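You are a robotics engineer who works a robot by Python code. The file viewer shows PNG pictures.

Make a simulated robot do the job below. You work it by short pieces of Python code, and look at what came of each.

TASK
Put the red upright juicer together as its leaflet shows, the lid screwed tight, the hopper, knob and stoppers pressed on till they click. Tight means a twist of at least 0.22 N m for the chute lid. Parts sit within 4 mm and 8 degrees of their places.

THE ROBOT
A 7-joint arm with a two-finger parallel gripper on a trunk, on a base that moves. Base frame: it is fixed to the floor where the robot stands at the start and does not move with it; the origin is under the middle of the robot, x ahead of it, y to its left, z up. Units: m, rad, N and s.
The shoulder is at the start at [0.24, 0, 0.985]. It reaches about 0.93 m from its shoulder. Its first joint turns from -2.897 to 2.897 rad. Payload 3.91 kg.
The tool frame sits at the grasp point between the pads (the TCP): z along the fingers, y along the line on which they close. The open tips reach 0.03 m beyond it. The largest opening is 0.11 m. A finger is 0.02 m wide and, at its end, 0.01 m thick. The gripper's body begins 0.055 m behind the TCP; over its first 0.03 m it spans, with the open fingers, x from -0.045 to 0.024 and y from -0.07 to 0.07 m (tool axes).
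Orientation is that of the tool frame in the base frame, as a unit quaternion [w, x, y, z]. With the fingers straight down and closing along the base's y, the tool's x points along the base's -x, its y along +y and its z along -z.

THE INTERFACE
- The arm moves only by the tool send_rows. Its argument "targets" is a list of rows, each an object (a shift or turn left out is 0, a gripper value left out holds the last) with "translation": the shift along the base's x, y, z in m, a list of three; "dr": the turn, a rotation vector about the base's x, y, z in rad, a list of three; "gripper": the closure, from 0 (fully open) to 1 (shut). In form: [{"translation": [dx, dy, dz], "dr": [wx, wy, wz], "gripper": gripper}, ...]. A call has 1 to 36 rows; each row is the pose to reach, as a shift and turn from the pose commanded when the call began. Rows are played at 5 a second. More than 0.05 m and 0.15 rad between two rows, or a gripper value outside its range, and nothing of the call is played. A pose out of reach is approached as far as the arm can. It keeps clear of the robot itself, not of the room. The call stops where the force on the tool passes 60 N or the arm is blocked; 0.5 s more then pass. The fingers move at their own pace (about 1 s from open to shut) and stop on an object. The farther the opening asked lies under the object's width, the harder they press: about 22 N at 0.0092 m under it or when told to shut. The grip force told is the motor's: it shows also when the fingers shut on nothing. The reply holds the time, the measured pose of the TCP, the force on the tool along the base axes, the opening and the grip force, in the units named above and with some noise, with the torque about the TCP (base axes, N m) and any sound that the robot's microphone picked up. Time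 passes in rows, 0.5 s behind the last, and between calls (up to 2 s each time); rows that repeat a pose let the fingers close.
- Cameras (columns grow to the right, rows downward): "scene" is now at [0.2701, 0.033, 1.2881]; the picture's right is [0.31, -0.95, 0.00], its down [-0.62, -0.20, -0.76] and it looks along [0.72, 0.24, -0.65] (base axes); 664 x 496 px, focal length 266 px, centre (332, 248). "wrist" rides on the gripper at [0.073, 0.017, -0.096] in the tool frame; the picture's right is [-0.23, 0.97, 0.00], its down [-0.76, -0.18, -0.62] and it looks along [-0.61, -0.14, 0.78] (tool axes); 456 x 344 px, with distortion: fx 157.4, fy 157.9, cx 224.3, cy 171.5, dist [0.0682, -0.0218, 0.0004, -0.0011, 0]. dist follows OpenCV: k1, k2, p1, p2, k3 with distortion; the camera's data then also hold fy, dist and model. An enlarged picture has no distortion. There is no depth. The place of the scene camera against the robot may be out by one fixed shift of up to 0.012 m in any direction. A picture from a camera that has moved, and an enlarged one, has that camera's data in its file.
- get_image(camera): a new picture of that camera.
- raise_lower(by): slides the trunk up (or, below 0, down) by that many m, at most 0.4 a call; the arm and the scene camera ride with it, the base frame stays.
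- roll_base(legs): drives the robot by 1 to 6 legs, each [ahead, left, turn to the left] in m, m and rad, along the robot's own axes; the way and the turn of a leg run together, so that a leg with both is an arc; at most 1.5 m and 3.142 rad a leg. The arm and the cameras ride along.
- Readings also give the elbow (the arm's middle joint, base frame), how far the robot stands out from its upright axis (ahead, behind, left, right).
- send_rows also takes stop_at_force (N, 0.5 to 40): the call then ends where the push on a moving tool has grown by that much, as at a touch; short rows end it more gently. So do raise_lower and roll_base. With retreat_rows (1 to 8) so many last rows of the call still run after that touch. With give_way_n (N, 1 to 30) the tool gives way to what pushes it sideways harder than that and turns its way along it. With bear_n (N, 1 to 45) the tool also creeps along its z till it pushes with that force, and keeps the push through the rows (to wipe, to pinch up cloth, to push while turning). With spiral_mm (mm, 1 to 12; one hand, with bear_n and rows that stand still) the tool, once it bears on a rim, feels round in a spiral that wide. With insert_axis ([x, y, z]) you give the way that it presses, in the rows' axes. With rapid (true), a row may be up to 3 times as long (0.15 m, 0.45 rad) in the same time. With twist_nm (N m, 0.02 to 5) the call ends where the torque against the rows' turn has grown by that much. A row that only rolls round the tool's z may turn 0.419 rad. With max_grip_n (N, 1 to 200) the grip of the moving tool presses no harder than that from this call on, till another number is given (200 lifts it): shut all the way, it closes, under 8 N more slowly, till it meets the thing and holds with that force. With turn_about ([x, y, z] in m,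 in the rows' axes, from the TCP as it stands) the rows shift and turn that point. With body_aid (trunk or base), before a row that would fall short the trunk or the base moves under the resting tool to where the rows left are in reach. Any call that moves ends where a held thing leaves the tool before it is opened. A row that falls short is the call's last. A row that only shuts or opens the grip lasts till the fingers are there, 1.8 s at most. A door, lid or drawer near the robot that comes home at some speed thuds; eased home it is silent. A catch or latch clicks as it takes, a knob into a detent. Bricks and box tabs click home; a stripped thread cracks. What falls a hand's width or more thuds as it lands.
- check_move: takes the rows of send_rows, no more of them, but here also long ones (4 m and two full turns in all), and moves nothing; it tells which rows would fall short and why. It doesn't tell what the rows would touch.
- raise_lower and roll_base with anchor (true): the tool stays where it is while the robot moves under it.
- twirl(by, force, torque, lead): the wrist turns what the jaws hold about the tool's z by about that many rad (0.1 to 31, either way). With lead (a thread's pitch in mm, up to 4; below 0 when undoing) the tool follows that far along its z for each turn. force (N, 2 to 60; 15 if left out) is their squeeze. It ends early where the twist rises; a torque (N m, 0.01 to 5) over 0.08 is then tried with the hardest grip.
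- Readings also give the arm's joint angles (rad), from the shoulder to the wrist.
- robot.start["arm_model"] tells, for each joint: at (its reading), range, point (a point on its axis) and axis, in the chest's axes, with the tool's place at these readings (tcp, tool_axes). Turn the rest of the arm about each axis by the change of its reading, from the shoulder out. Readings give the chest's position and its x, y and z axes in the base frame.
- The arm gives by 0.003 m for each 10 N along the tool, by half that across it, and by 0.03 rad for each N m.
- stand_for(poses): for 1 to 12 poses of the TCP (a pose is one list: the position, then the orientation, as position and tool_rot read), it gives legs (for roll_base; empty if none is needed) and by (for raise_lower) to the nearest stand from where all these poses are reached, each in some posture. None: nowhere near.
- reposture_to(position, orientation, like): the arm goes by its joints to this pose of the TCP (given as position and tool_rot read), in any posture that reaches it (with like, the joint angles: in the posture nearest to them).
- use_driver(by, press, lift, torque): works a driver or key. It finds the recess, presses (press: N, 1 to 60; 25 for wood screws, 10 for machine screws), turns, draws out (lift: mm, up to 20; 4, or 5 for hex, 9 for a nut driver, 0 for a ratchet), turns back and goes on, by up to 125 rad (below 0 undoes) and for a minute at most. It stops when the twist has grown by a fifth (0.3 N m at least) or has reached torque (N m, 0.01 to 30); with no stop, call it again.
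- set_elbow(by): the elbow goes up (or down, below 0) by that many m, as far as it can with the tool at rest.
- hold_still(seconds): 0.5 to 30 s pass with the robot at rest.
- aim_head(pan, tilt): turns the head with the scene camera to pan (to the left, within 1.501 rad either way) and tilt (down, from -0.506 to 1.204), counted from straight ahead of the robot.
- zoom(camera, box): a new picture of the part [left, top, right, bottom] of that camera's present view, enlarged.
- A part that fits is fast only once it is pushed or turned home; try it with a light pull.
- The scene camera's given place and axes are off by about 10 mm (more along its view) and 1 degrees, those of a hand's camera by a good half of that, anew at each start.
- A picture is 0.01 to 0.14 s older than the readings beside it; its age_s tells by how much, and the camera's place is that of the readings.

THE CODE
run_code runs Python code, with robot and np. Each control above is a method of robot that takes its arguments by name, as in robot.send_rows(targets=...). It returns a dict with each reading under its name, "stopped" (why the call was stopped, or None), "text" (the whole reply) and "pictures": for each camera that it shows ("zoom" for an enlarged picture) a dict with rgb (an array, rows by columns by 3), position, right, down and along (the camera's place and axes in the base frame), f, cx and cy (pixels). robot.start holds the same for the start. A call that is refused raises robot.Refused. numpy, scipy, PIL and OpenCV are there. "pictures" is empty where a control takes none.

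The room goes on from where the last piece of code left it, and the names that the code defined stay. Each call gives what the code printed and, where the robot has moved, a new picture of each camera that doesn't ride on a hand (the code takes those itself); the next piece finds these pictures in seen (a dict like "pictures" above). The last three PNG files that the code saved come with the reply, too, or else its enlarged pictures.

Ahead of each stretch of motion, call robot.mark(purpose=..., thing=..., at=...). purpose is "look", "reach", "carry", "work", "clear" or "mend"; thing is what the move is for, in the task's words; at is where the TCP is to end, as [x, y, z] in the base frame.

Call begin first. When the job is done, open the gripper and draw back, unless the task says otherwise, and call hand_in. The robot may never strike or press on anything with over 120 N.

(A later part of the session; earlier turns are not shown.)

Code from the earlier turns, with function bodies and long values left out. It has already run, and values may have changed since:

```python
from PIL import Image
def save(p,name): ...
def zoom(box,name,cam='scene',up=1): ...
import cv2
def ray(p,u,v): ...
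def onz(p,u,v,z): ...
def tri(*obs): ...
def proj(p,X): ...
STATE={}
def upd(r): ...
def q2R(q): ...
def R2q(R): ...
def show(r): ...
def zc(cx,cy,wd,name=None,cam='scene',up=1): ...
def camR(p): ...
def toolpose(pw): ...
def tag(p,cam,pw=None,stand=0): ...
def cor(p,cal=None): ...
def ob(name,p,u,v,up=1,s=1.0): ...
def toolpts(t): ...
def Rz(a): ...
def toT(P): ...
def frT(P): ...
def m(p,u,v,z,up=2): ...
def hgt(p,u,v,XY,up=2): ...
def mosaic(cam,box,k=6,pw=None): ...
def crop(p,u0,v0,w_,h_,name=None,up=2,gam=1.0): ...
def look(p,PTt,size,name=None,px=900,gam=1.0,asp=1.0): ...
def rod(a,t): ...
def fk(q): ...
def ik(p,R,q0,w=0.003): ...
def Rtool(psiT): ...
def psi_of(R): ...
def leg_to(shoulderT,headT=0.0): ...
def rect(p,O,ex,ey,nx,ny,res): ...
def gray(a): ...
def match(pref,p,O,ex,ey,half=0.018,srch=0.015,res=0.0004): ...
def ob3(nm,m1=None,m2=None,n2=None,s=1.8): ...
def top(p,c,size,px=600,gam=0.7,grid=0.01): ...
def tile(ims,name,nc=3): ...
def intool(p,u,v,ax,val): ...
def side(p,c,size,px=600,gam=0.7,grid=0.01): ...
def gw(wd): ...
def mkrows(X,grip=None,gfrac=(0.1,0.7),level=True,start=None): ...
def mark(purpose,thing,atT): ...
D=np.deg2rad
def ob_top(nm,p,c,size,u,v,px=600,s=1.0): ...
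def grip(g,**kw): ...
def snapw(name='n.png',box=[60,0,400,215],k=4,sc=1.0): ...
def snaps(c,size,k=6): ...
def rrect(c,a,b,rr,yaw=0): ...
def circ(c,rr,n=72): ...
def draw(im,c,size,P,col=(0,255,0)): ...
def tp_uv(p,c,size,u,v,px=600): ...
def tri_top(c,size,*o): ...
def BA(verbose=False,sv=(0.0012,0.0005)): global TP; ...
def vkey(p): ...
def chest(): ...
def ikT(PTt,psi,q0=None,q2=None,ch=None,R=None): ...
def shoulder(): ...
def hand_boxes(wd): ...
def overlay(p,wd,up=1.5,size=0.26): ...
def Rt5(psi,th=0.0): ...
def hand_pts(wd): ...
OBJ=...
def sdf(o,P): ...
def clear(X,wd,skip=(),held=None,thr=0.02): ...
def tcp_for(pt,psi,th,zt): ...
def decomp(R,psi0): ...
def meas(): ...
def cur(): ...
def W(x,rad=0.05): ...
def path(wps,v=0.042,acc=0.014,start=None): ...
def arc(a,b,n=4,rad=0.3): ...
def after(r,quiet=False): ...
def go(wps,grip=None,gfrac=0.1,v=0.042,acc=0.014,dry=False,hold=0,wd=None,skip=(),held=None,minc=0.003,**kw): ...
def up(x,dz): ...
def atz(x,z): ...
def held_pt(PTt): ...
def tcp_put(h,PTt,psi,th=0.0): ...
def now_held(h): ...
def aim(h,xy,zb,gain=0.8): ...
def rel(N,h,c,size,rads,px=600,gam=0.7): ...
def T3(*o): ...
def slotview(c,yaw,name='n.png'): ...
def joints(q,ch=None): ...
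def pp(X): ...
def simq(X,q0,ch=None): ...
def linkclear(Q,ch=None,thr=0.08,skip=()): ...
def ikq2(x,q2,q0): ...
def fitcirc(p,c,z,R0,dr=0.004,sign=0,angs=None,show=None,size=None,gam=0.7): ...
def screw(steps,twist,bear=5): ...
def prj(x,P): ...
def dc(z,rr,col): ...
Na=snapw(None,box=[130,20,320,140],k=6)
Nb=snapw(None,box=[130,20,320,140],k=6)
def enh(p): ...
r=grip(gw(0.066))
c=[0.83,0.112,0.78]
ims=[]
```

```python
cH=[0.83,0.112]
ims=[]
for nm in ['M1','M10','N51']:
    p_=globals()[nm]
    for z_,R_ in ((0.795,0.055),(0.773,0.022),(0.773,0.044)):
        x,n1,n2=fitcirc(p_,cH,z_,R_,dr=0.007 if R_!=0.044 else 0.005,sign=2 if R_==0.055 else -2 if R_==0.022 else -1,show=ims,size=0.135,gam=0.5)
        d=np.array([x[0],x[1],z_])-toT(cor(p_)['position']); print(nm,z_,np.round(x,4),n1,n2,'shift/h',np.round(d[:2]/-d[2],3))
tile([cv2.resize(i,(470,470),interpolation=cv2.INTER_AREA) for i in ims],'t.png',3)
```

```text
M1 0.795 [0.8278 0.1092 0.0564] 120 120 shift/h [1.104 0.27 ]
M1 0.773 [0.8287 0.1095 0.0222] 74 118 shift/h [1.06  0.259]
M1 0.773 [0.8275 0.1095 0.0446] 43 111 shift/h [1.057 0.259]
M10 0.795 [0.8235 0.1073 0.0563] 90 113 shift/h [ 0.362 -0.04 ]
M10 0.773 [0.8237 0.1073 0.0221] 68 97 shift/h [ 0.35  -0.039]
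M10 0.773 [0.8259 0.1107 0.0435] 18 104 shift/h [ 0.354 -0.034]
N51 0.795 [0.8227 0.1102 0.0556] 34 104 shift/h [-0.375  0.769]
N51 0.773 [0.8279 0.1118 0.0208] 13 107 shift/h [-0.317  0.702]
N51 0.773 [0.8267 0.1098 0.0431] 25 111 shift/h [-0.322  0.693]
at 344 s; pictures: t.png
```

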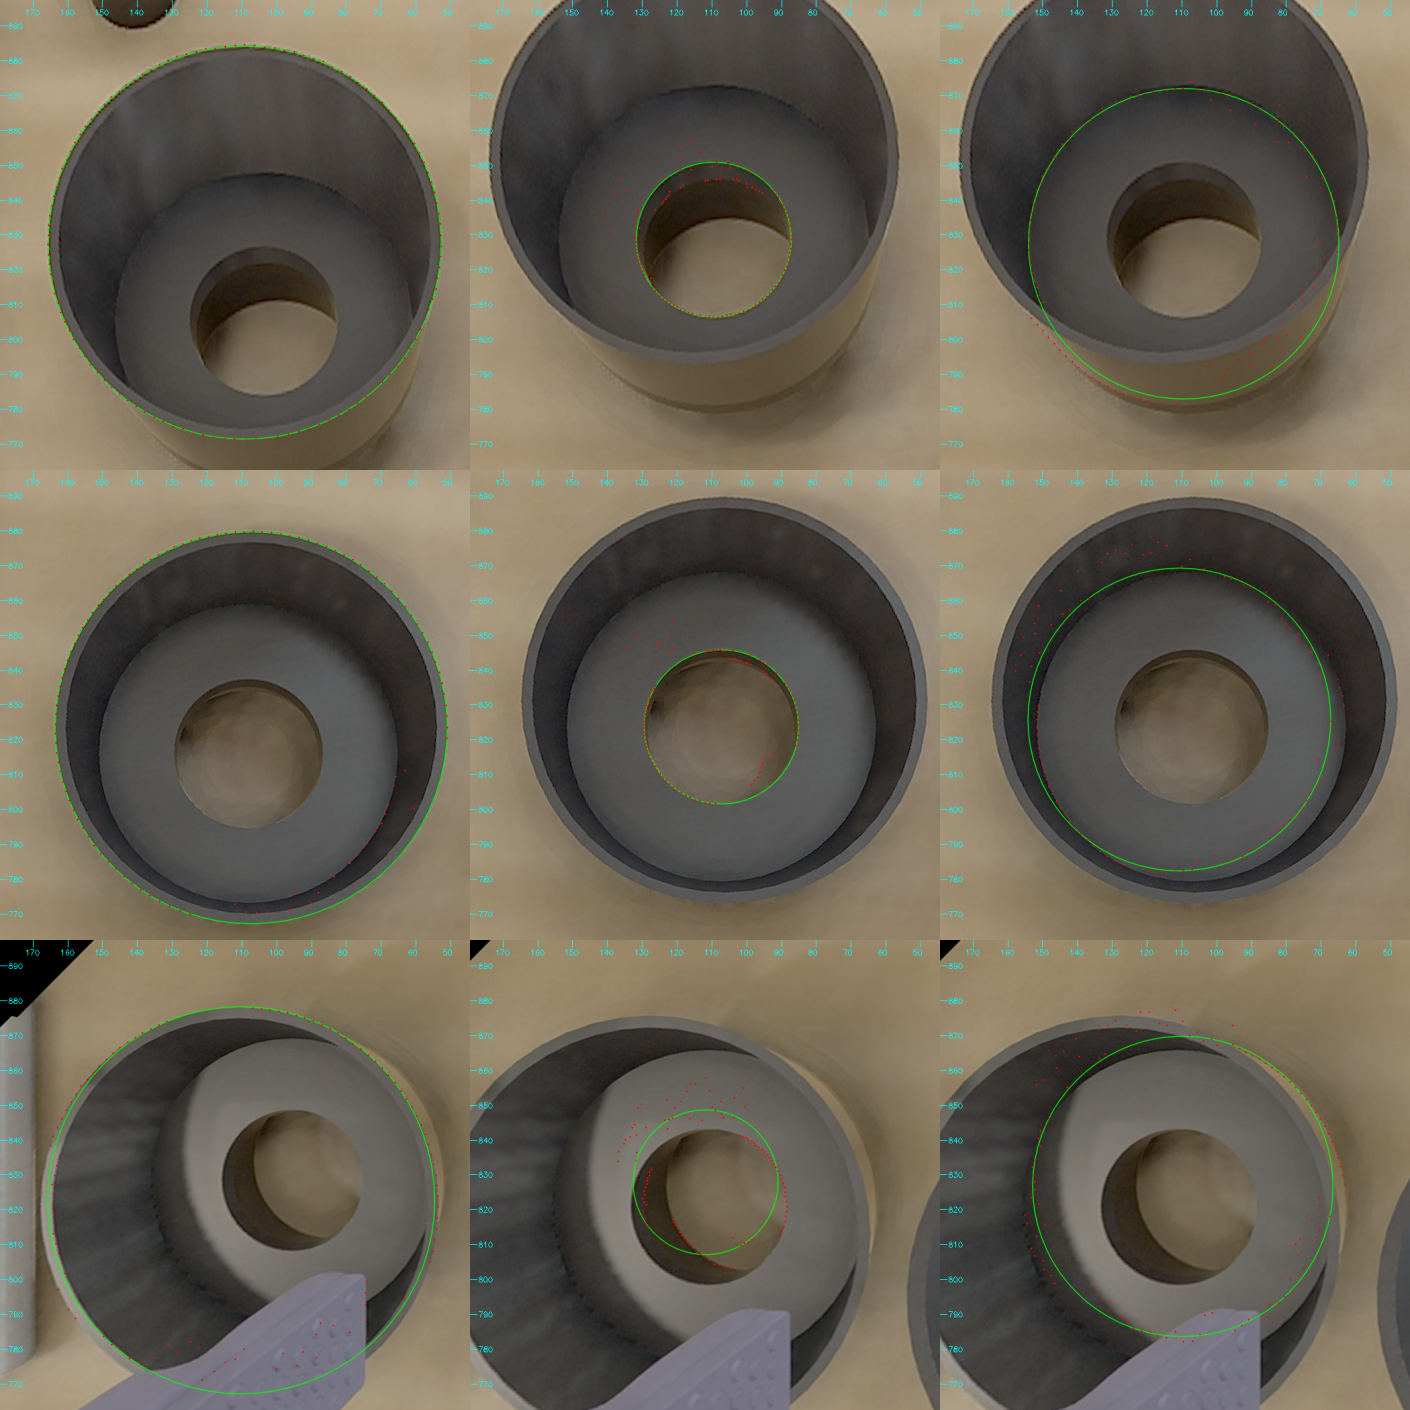

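```python
cH=[0.8225,0.1076]
OBJ['hopper']=('tube',cH[0],cH[1],0.044,0.056,0.775,0.80); OBJ['hfloor']=('tube',cH[0],cH[1],0.022,0.047,0.7594,0.7786)
gH=np.array([cH[0],cH[1],0.7786-0.010+0.03,D(-110),0])
x0=cur(); a_=atz(x0,1.16); b_=atz(gH,1.0)
A_=arc(a_,b_,2)
for w_,z_ in zip(A_,[1.16,1.10]): w_[2]=z_
wp=[W(a_,0.03)]+A_+[W(b_,0.08),W(atz(gH,0.835))]
X=go(wp,grip=gw(0.006),gfrac=0.33,acc=0.011,dry=True); Q=simq(np.vstack([X,gH]),STATE['r']['joint angles']); print(linkclear(Q)); print(np.round(Q[::4],2)); print(np.round(X[::2],3))
print(hand_boxes(0.02)[:6])
```

```text
19 rows; clear {'hopper': (5.0, 'finger', 18), 'chute': (8.3, 'finger', 0)} 
{'chute': (74, 'wrist', 0), 'tray': (75, 'wrist', 19), 'jug': (79, 'wrist', 19)}
[[ 0.31  2.13 -1.45  2.24 -1.05  1.32  0.23]
 [ 0.54  2.11 -1.2   2.17 -0.92  1.54  0.05]
 [ 0.96  1.89 -1.23  2.36 -1.11  1.58 -0.23]
 [ 1.25  1.7  -1.57  2.5  -1.49  1.47 -0.42]
 [ 1.21  1.55 -1.94  2.45 -1.87  1.35 -0.41]]
[[ 0.879  0.398  1.076 -1.928  0.006]
 [ 0.879  0.398  1.129 -1.928  0.006]
 [ 0.886  0.337  1.16  -1.927  0.005]
 [ 0.885  0.259  1.14  -1.925  0.003]
 [ 0.868  0.193  1.096 -1.923  0.002]
 [ 0.842  0.141  1.04  -1.921  0.001]
 [ 0.825  0.112  0.967 -1.92   0.   ]
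 [ 0.822  0.108  0.892 -1.92   0.   ]
 [ 0.822  0.108  0.848 -1.92   0.   ]
 [ 0.822  0.108  0.835 -1.92   0.   ]]
[(array([0.    , 0.015 , 0.0165]), array([0.01  , 0.005 , 0.0135]), array([[1., 0., 0.],
       [0., 1., 0.],
       [0., 0., 1.]])), (array([ 0.    ,  0.0175, -0.019 ]), array([0.01  , 0.0075, 0.022 ]), array([[1., 0., 0.],
       [0., 1., 0.],
       [0., 0., 1.]])), (array([ 0.    ,  0.0185, -0.0555]), array([0.011 , 0.0085, 0.0145]), array([[1., 0., 0.],
       [0., 1., 0.],
       [0., 0., 1.]])), (array([ 0.    , -0.015 ,  0.0165]), array([0.01  , 0.005 , 0.0135]), array([[1., 0., 0.],
       [0., 1., 0.],
       [0., 0., 1.]])), (array([ 0.    , -0.0175, -0.019 ]), array([0.01  , 0.0075, 0.022 ]), array([[1., 0., 0.],
       [0., 1., 0.],
       [0., 0., 1.]])), (array([ 0.    , -0.0185, -0.0555]), array([0.011 , 0.0085, 0.0145]), array([[1., 0., 0.],
       [0., 1., 0.],
       [0., 0., 1.]]))]
at 344 s; pictures: scene
```

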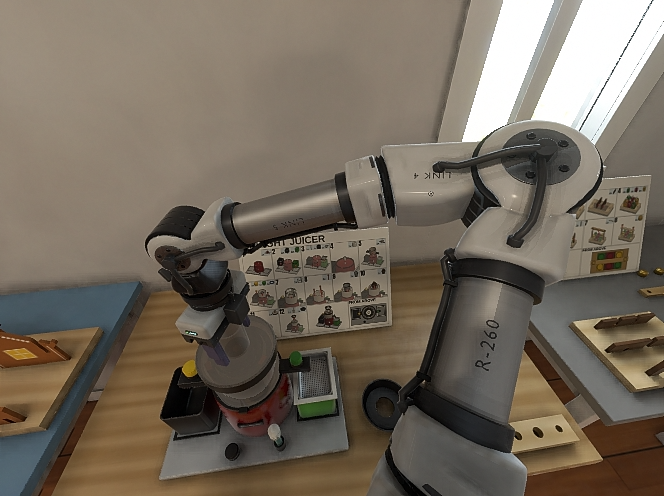

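```python
b_=atz(gH,1.0)+[0.015,0,0,0,0]
A_=arc(a_,b_,2)
for w_,z_ in zip(A_,[1.16,1.10]): w_[2]=z_
wp=[W(a_,0.03)]+A_+[W(b_,0.08),W(atz(gH,0.88),0.03),W(atz(gH,0.83))]
mark('reach','hopper',gH)
r=go(wp,grip=gw(0.006),gfrac=0.3,acc=0.011,skip=('hopper',))
N70=snapw('n.png',box=[100,20,360,230],k=4)
M70=snaps([0.88,0.398,1.02],0.24); Image.fromarray(M70['rgb']).save('s.png')
ims=[]
print(fitcirc(N70,cH,0.7998,0.0558,dr=0.004,sign=2,show=ims,gam=0.5))
print(fitcirc(N70,cH,0.7786,0.022,dr=0.003,sign=-2,show=ims,gam=0.5))
print('lid',fitcirc(M70,[0.8805,0.3995],1.0178,0.0705,dr=0.003,show=ims))
ims+=rel(M70,None,[0.8805,0.3995,0],0.07,[(1.0854,[0.8805,0.3995],[0.0237,0.0205])],px=700)
tile(ims,'t.png',2)
```

```text
19 rows; clear {'chute': (8.3, 'finger', 0)} 
t 348.2 tcp [0.8229 0.1094 0.8287] rd [0.8232 0.11   0.8293] psi,th,roll -109.65 0.05 -0.03 F [-0.3  0.3  0.7] T [-0.01 -0.03  0.  ] w 0.006 ff 0.0
   q [1.239, 1.429, -1.957, 2.423, -1.958, 1.433, -0.445] elbow [ 0.5501 -0.1208  1.0965] trunk 0.008
   cmd [ 0.8225  0.1076  0.83   -1.9199  0.    ]
(array([0.8227, 0.1085, 0.0556]), 100, 119)
(array([0.8227, 0.1085, 0.0218]), 74, 114)
lid (array([0.8806, 0.3995, 0.0713]), 79, 118)
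at 348 s; pictures: scene, n.png, s.png, t.png
```

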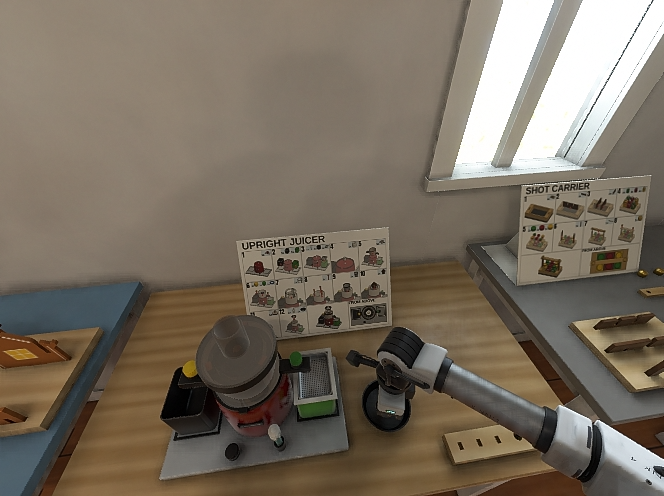

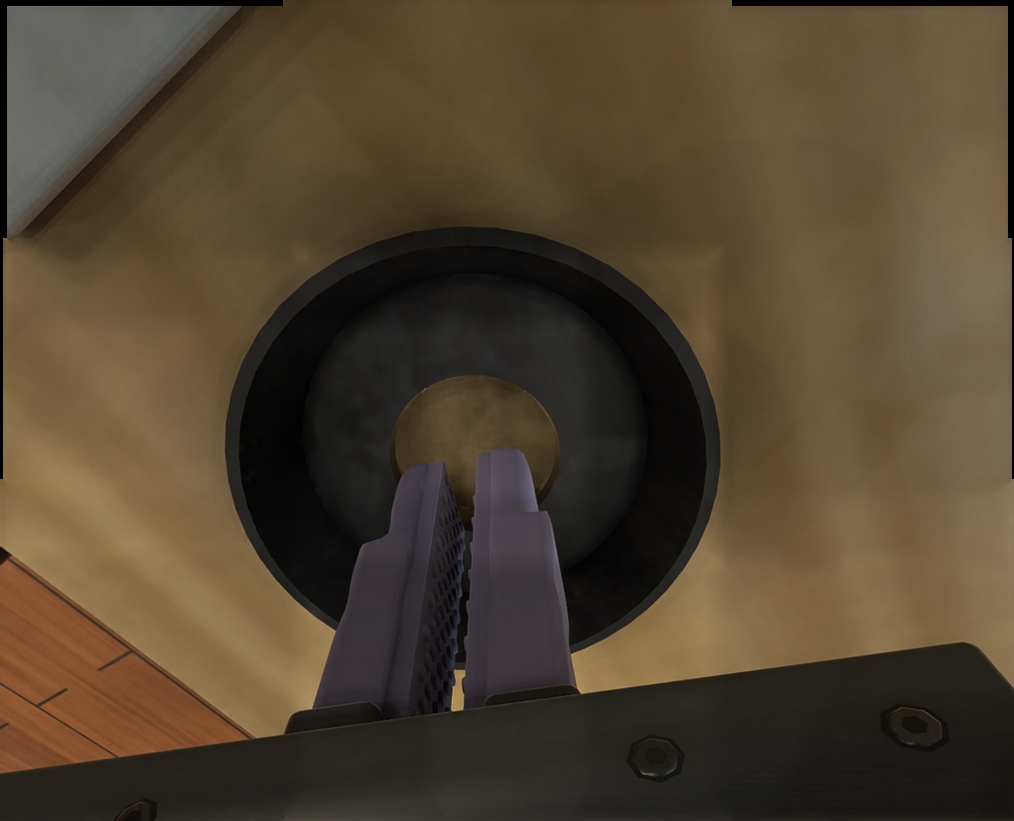

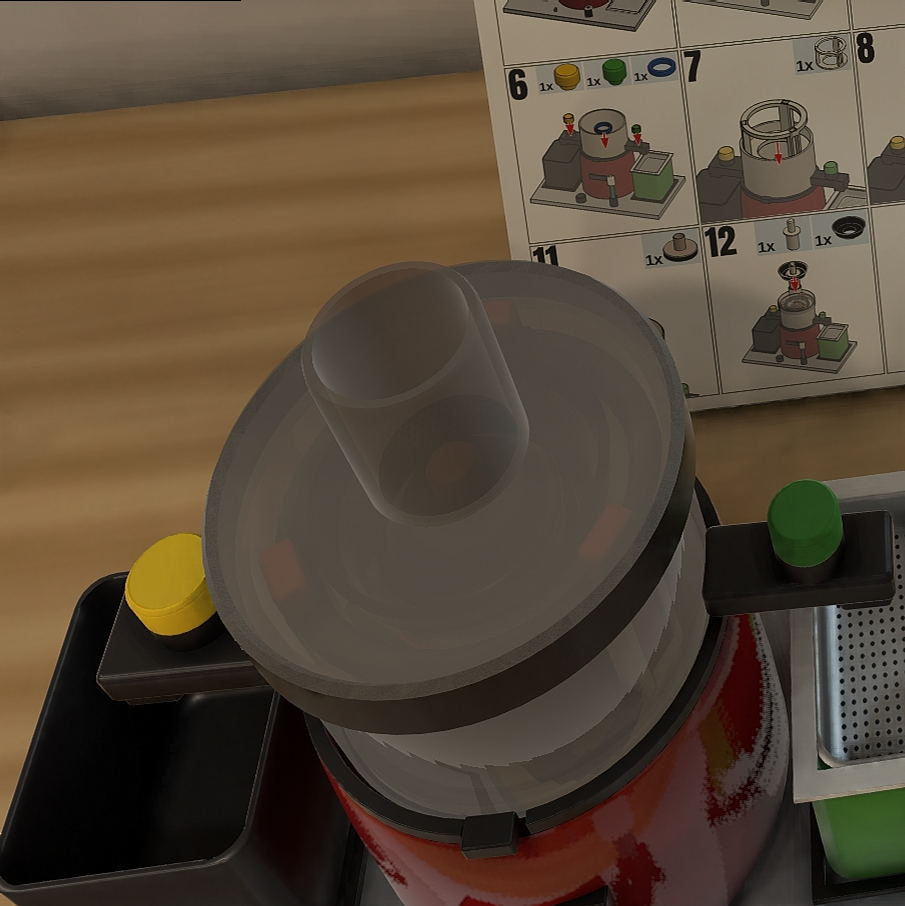

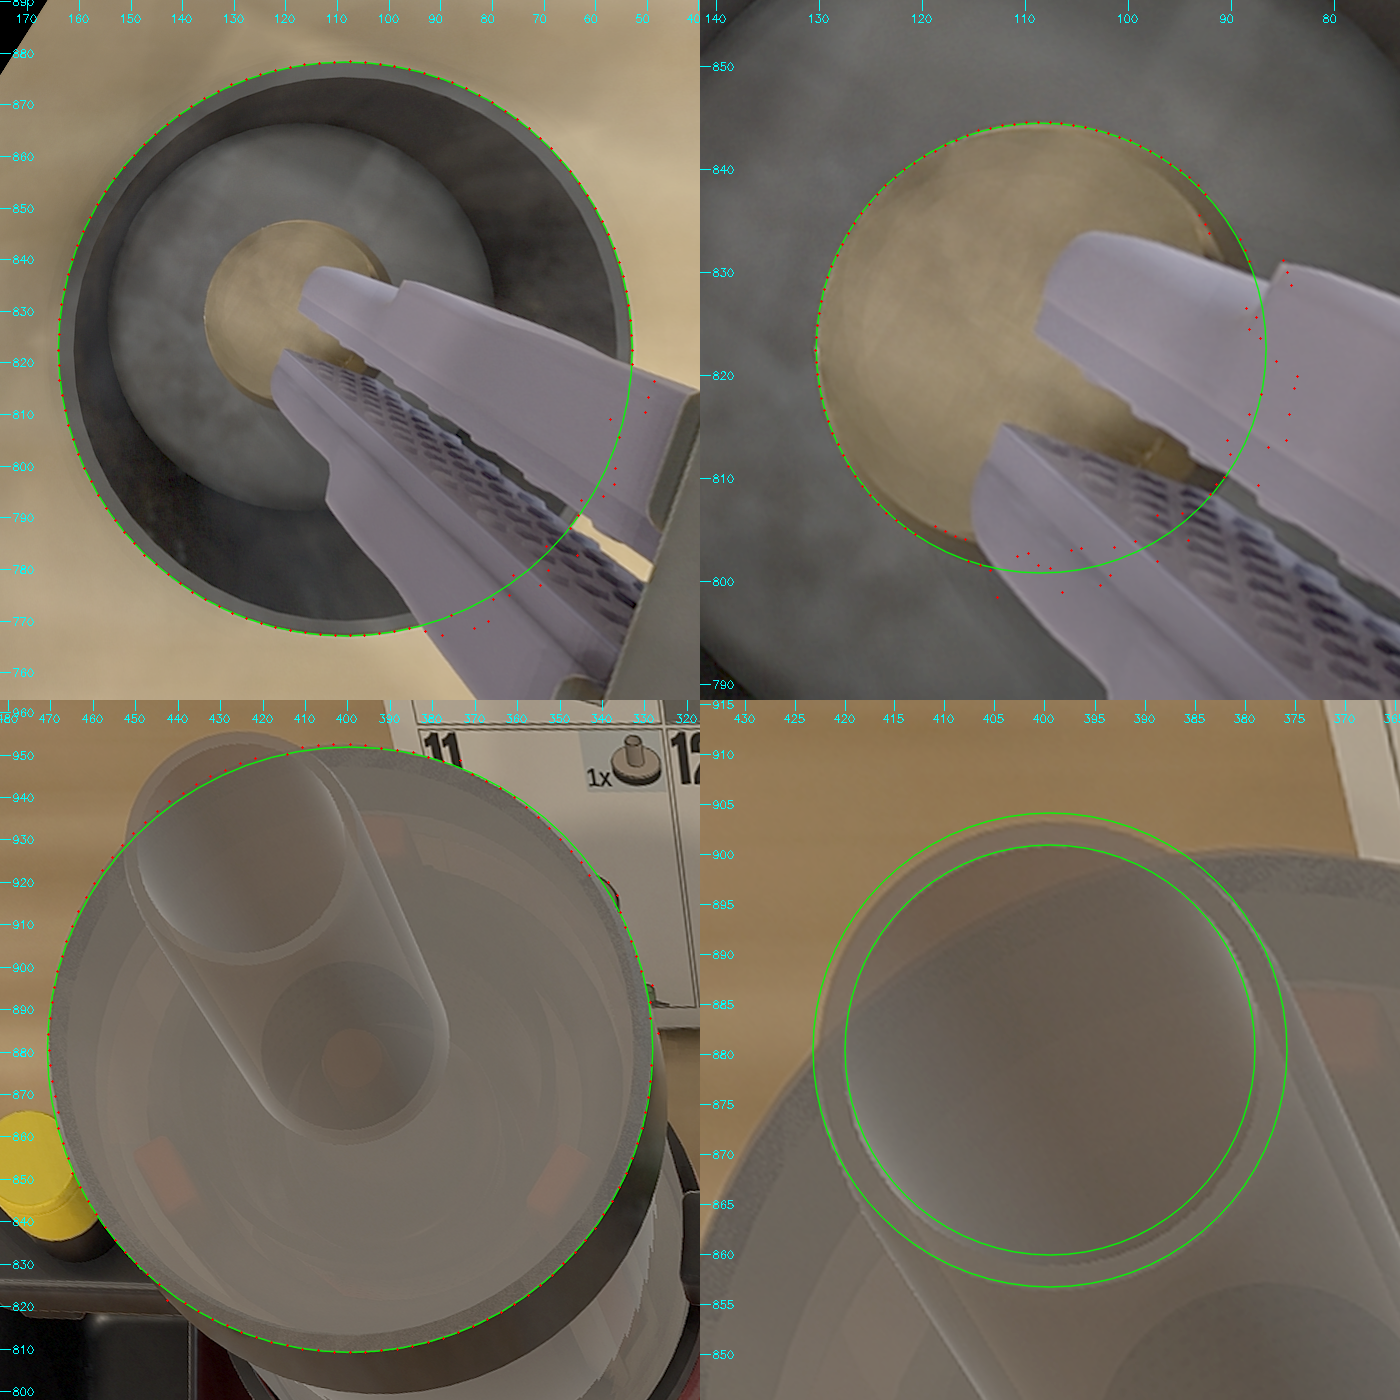

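```python
gH=np.array([0.8224,0.1075,0.7990,D(-110),0])
r=go([W(gH)],v=0.012,acc=0.005,skip=('hopper',),minc=0.002)
r=grip(gw(0.034))
N71=snapw('n.png',box=[100,20,360,230],k=4)
ims=[]
fr,_,_=fitcirc(N71,cH,0.7998,0.0558,dr=0.004,sign=2,show=ims,gam=0.5); print(fr)
print(fitcirc(N71,cH,0.7786,0.022,dr=0.003,sign=-2,show=ims,gam=0.5))
tile(ims,'t.png',2)
```

```text
6 rows; clear {'hfloor': (5.5, 'finger', 5), 'table': (9.6, 'finger', 5)} 
t 349.6 tcp [0.8228 0.1054 0.7963] rd [0.8223 0.1067 0.7974] psi,th,roll -109.69 0.05 0.08 F [0.1 0.4 0.6] T [0. 0. 0.] w 0.006 ff 0.1
   q [1.239, 1.393, -2.03, 2.382, -2.033, 1.4, -0.456] elbow [ 0.5437 -0.1136  1.0795] trunk 0.008
   cmd [ 0.8224  0.1075  0.799  -1.9199  0.    ]
t 354.8 tcp [0.823  0.1061 0.7977] rd [0.8217 0.1081 0.7983] psi,th,roll -109.67 0.08 0.05 F [ 0.7 -0.6 -0.9] T [0.   0.01 0.  ] w 0.0229 ff 0.1
   q [1.241, 1.393, -2.032, 2.384, -2.035, 1.4, -0.456] elbow [ 0.5459 -0.1139  1.0788] trunk 0.008
   >> mean force: [-0.06, -0.05, -0.29]
[0.8233 0.1063 0.0556]
(array([0.823 , 0.1062, 0.0218]), 56, 116)
at 356 s; pictures: scene, n.png, t.png
```

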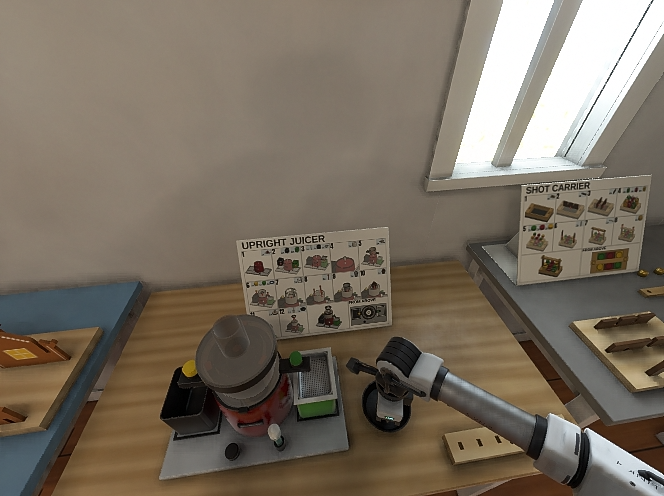

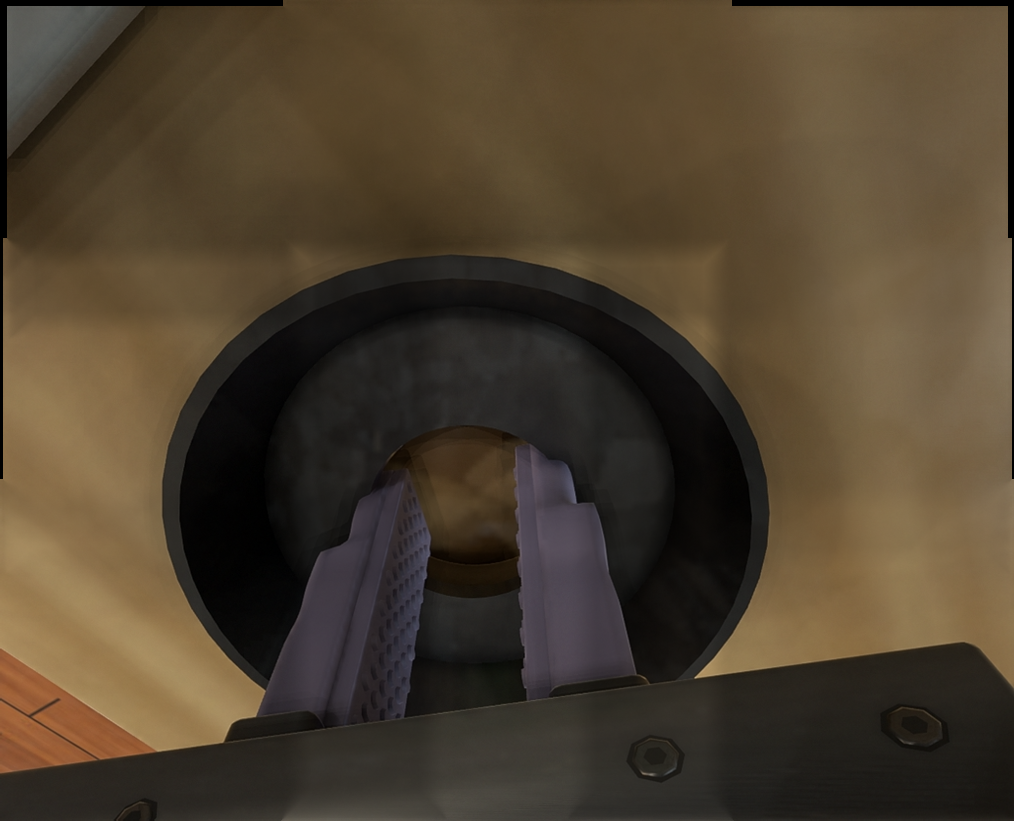

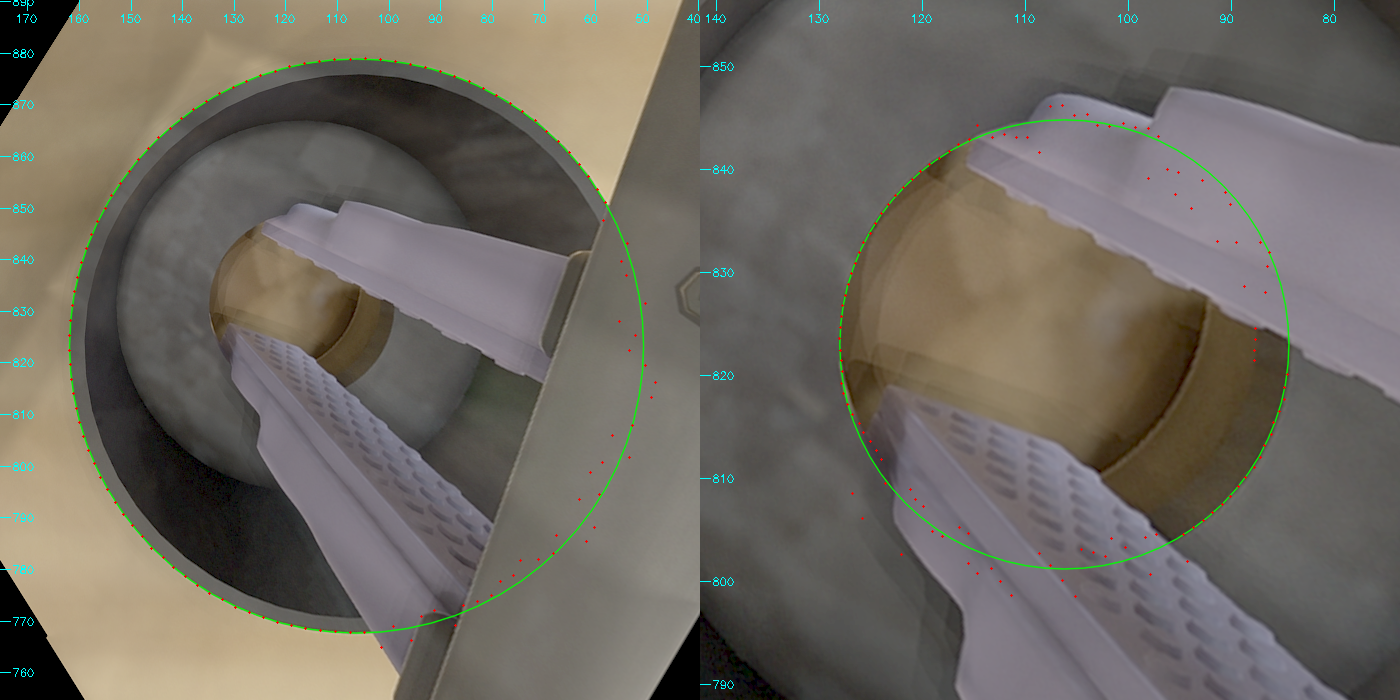

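```python
hh=held_pt([0.8231,0.1062,0.7594]); print(hh)
OBJ.pop('hopper',None); OBJ.pop('hfloor',None)
heldh=np.vstack([circ([hh[0],hh[1],hh[2]-h_],r_,48) for h_,r_ in ((0,0.029),(0,0.0255),(0.015,0.047),(0.04,0.056))])
CC=[0.8800,0.3988]
ph_=tcp_put(hh,[CC[0],CC[1],1.0935],D(-110)); print(ph_)
mark('carry','hopper onto the chute',atz(ph_,1.116))
r=go([W(up(cur(),0.02))],v=0.008,acc=0.004)
N72=snapw('n.png',box=[100,20,360,230],k=4)
f_=now_held(hh); print(f_)
print(fitcirc(N72,f_,f_[2]+0.0404,0.0558,dr=0.004,sign=2,gam=0.5))
print(fitcirc(N72,f_,f_[2]+0.0192,0.022,dr=0.003,sign=-2,gam=0.5))
```

```text
[0.0002 0.     0.0383]
[ 0.8799  0.3986  1.1318 -1.9199  0.    ]
5 rows; clear {'table': (13.0, 'finger', 0)} 
t 357.7 tcp [0.823  0.1066 0.8195] rd [0.8228 0.1081 0.818 ] psi,th,roll -109.73 0.12 0.03 F [-1.   0.3 -0.2] T [ 0.06  0.02 -0.01] w 0.0233 ff 0.0
   q [1.241, 1.421, -1.979, 2.41, -1.979, 1.421, -0.45] elbow [ 0.5464 -0.1161  1.0927] trunk 0.008
   cmd [ 0.8224  0.1075  0.819  -1.9199  0.    ]
[0.8231 0.1068 0.7813]
(array([0.8232, 0.1069, 0.0556]), 88, 118)
(array([0.8232, 0.1067, 0.0219]), 49, 99)
at 359 s; pictures: scene, n.png
```

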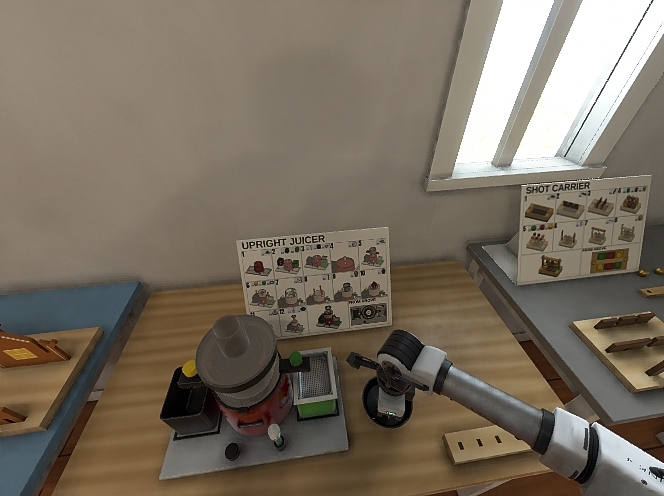

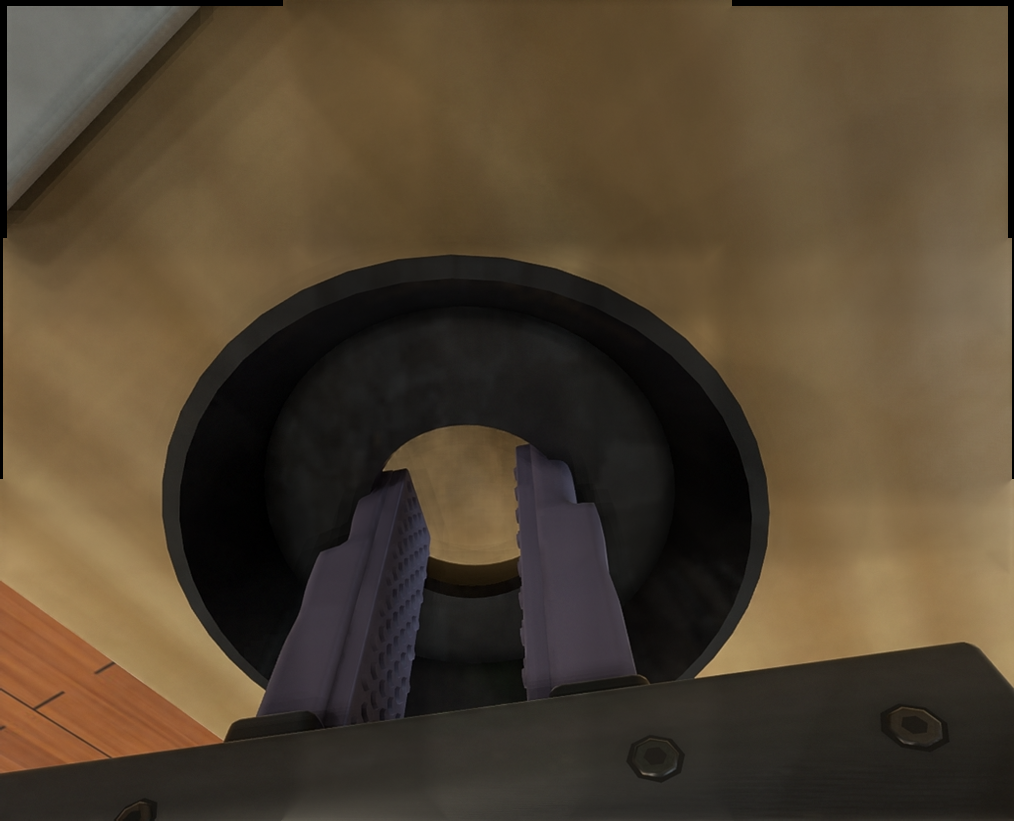

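```python
x0=cur(); a_=atz(x0,1.05)+[0.015,0,0,0,0]; b_=atz(ph_,1.18)
A_=arc(a_,b_,2)
for w_,z_ in zip(A_,[1.15,1.18]): w_[2]=z_
wp=[W(atz(x0,0.88),0.03),W(a_,0.08)]+A_+[W(b_,0.022),W(ph_)]
X=go(wp,held=heldh,acc=0.008,v=0.036,dry=True); Q=simq(X,STATE['r']['joint angles']); print(linkclear(Q),np.round(Q[-1],2),Q[:,3].max(),Q[:,5].max())
r=go(wp,held=heldh,acc=0.008,v=0.036)
N73=snapw('n.png',box=[100,20,360,230],k=4)
M73=snaps([0.88,0.398,1.06],0.2); Image.fromarray(M73['rgb']).save('s.png')
f_=now_held(hh); print(f_)
ims=[]
print('rim wrist',fitcirc(N73,f_,f_[2]+0.0404,0.0558,dr=0.004,show=ims,gam=0.5))
print('lid wrist',fitcirc(N73,CC,1.0178,0.0705,dr=0.003,angs=np.arange(0,140,2),show=ims))
print('rim scene',fitcirc(M73,f_,f_[2]+0.0404,0.0558,dr=0.004,show=ims,gam=0.5))
print('lid scene',fitcirc(M73,CC,1.0178,0.0705,dr=0.003,angs=np.arange(110,320,2),show=ims))
tile(ims,'t.png',2)
```

```text
22 rows; clear {'chute': (8.0, 'held', 21)} 
{} [ 0.34  2.13 -1.31  2.17 -0.97  1.46  0.19] 2.486502438983134 1.6982665722814163
22 rows; clear {'chute': (8.0, 'held', 21)} 
t 367.7 tcp [0.8809 0.3993 1.1324] rd [0.8793 0.3997 1.1315] psi,th,roll -109.78 0.23 0.03 F [-0.6 -0.4 -0.4] T [-0.03  0.06  0.01] w 0.0233 ff 0.1
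   q [0.264, 1.923, -1.227, 2.168, -1.086, 1.641, 0.3] elbow [0.832  0.0448 1.2943] trunk 0.008
   cmd [ 0.8799  0.3986  1.1318 -1.9199  0.    ]
[0.881  0.3994 1.0941]
rim wrist (array([0.881 , 0.3993, 0.0557]), 59, 116)
lid wrist (array([0.8809, 0.3988, 0.071 ]), 50, 64)
rim scene (array([0.879 , 0.399 , 0.0556]), 77, 112)
lid scene (array([0.8803, 0.3994, 0.0711]), 85, 103)
at 372 s; pictures: scene, n.png, s.png, t.png
```

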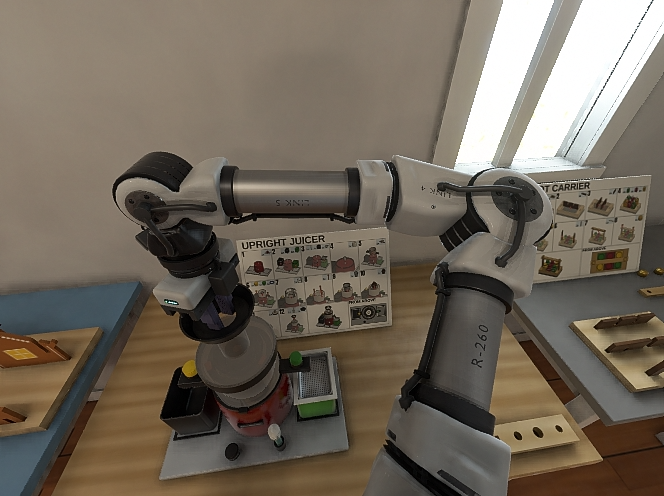

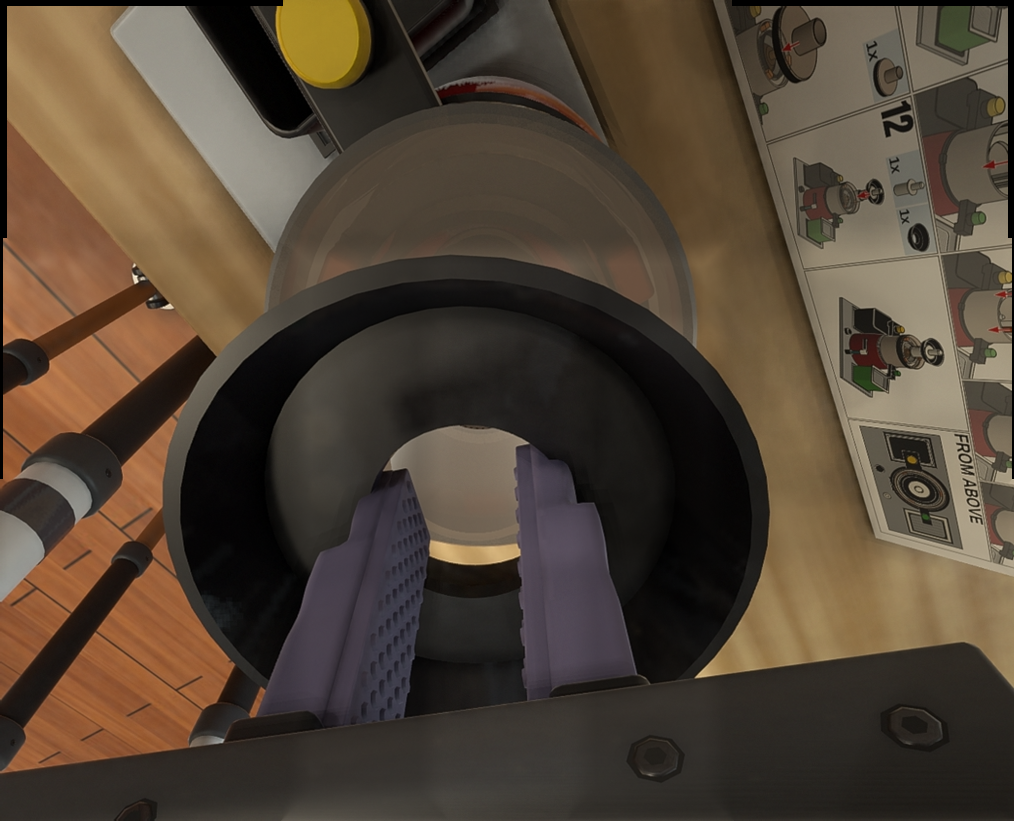

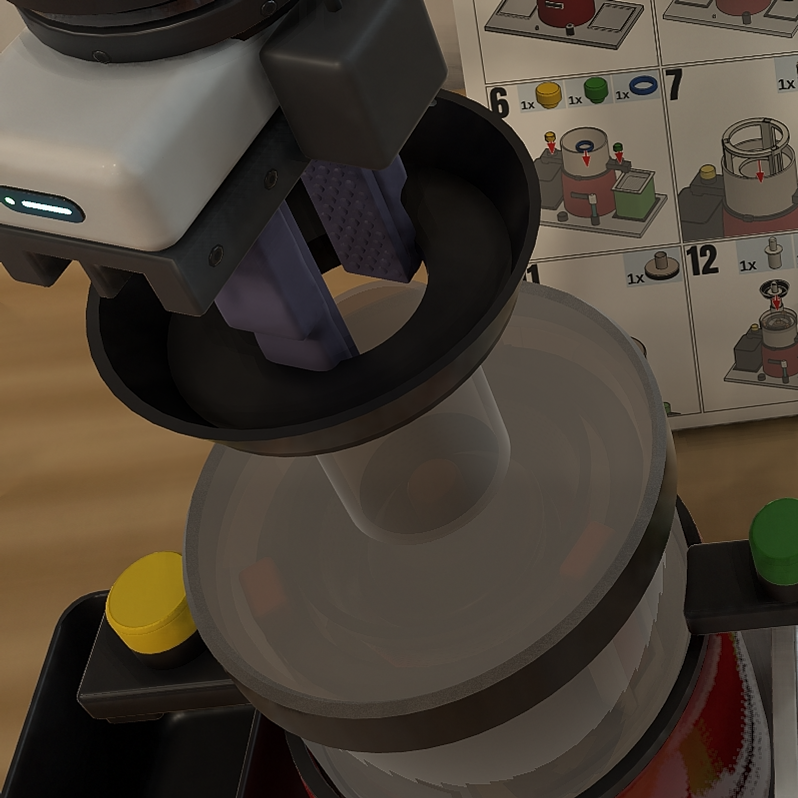

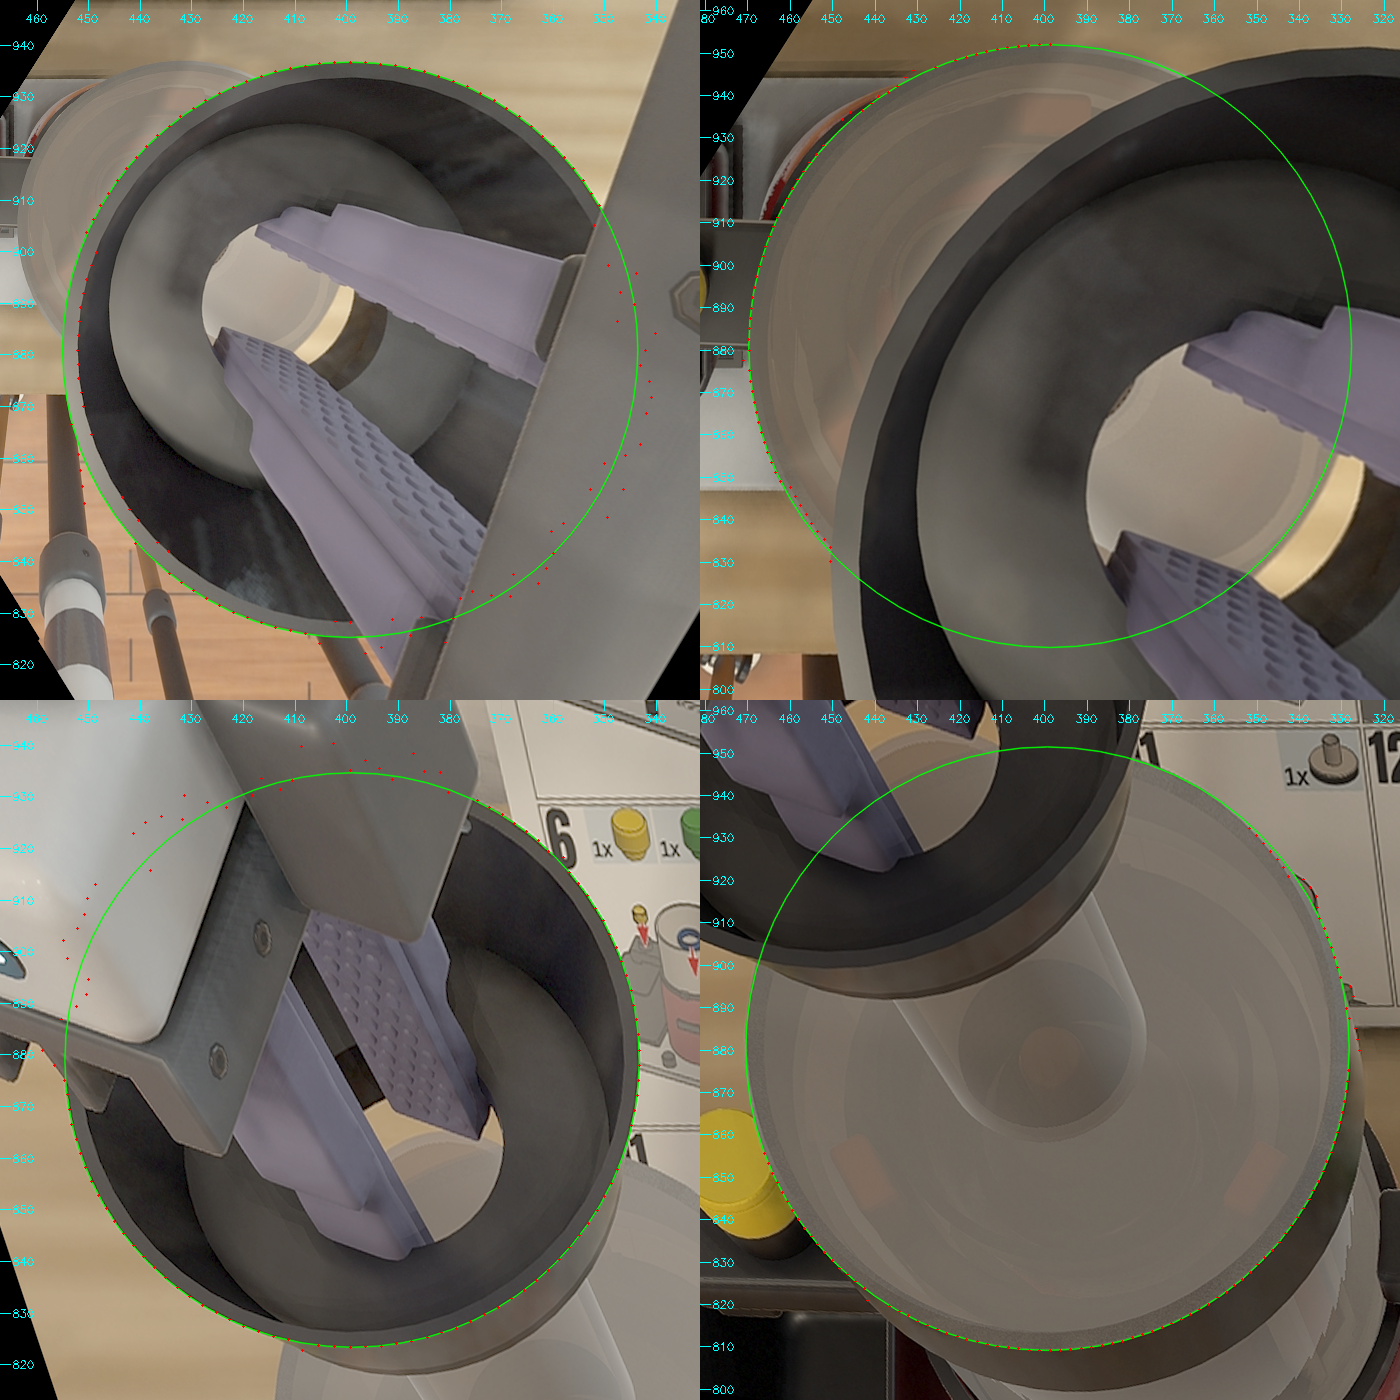

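```python
x=cur()+[0.0,-0.0003,-0.004,0,0]
r=go([W(x,0.001),W(atz(x,1.1125))],v=0.0025,acc=0.0015,skip=('chute',),stop_at_force=4)
N74=snapw('n.png',box=[100,20,360,230],k=3)
f_=now_held(hh); print(f_)
print('rim wrist',fitcirc(N74,f_,f_[2]+0.0404,0.0558,dr=0.004,gam=0.5))
print('lid wrist',fitcirc(N74,CC,1.0178,0.0705,dr=0.003,angs=np.arange(10,130,2)))
```

```text
10 rows; clear {} 
t 376.4 tcp [0.8815 0.3994 1.1152] rd [0.88   0.3989 1.1147] psi,th,roll -109.73 0.04 0.04 F [0.9 0.5 0.3] T [-0.01  0.01 -0.01] w 0.0233 ff 0.2
   q [0.264, 1.908, -1.26, 2.189, -1.117, 1.616, 0.307] elbow [0.8354 0.0412 1.2867] trunk 0.008
   >> stopped in row 10: the force on the tool changed by as much as was asked; the commanded pose now lies on the row's line, as far along as the tool got
   cmd [ 0.8799  0.3983  1.1153 -1.9199  0.    ]
[0.8816 0.3996 1.077 ]
rim wrist (array([0.8818, 0.3996, 0.0556]), 54, 116)
lid wrist (array([0.8816, 0.3996, 0.0706]), 43, 60)
at 377 s; pictures: scene, n.png
```

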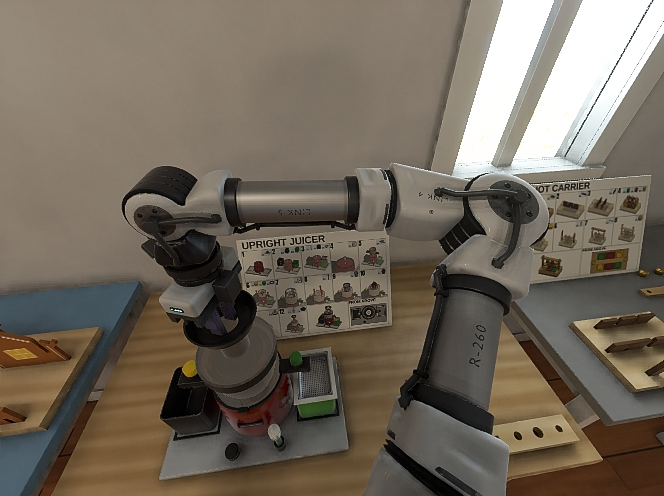

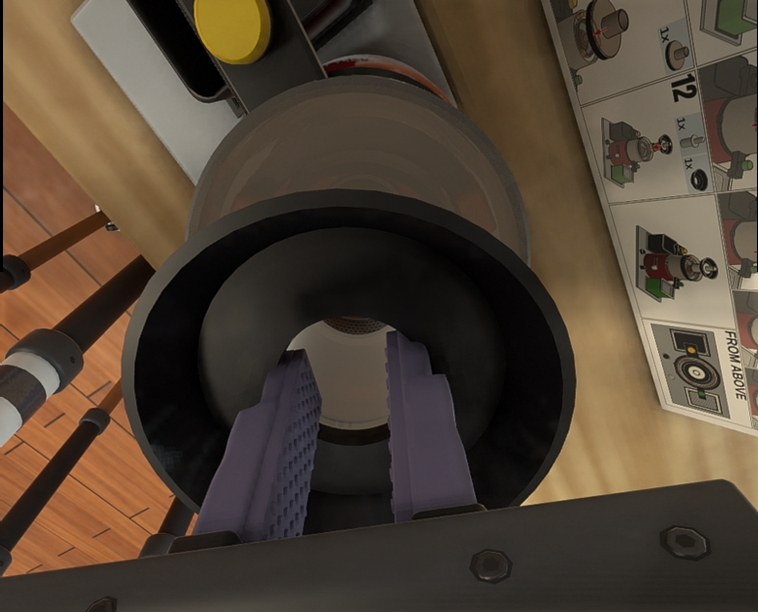

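```python
r=grip(gw(0.013))
N75=snapw('n.png',box=[100,20,360,230],k=4)
def hopz(N,z0):
    x,n1,n2=fitcirc(N,[0.8815,0.3995],z0,0.0556,dr=0.005,gam=0.5); cz=toT(cor(N)['position']); k=0.0556/x[2]
    P=cz+(np.array([x[0],x[1],z0])-cz)*k; return np.round(P,4),n1,n2
print('rim',hopz(N75,1.113),'before',hopz(N74,1.1174))
```

```text
t 380.1 tcp [0.8815 0.3994 1.1153] rd [0.88   0.3989 1.1147] psi,th,roll -109.73 0.05 0.04 F [-0.2  0.2 -0.1] T [-0.01  0.01 -0.02] w 0.0132 ff 0.0
   q [0.264, 1.909, -1.26, 2.189, -1.117, 1.616, 0.307] elbow [0.8354 0.0412 1.2867] trunk 0.008
   >> mean force: [-0.13, -0.01, 0.14]
rim (array([0.8816, 0.3994, 1.1114]), 65, 117) before (array([0.8818, 0.3996, 1.1174]), 56, 118)
at 380 s; pictures: scene, n.png
```

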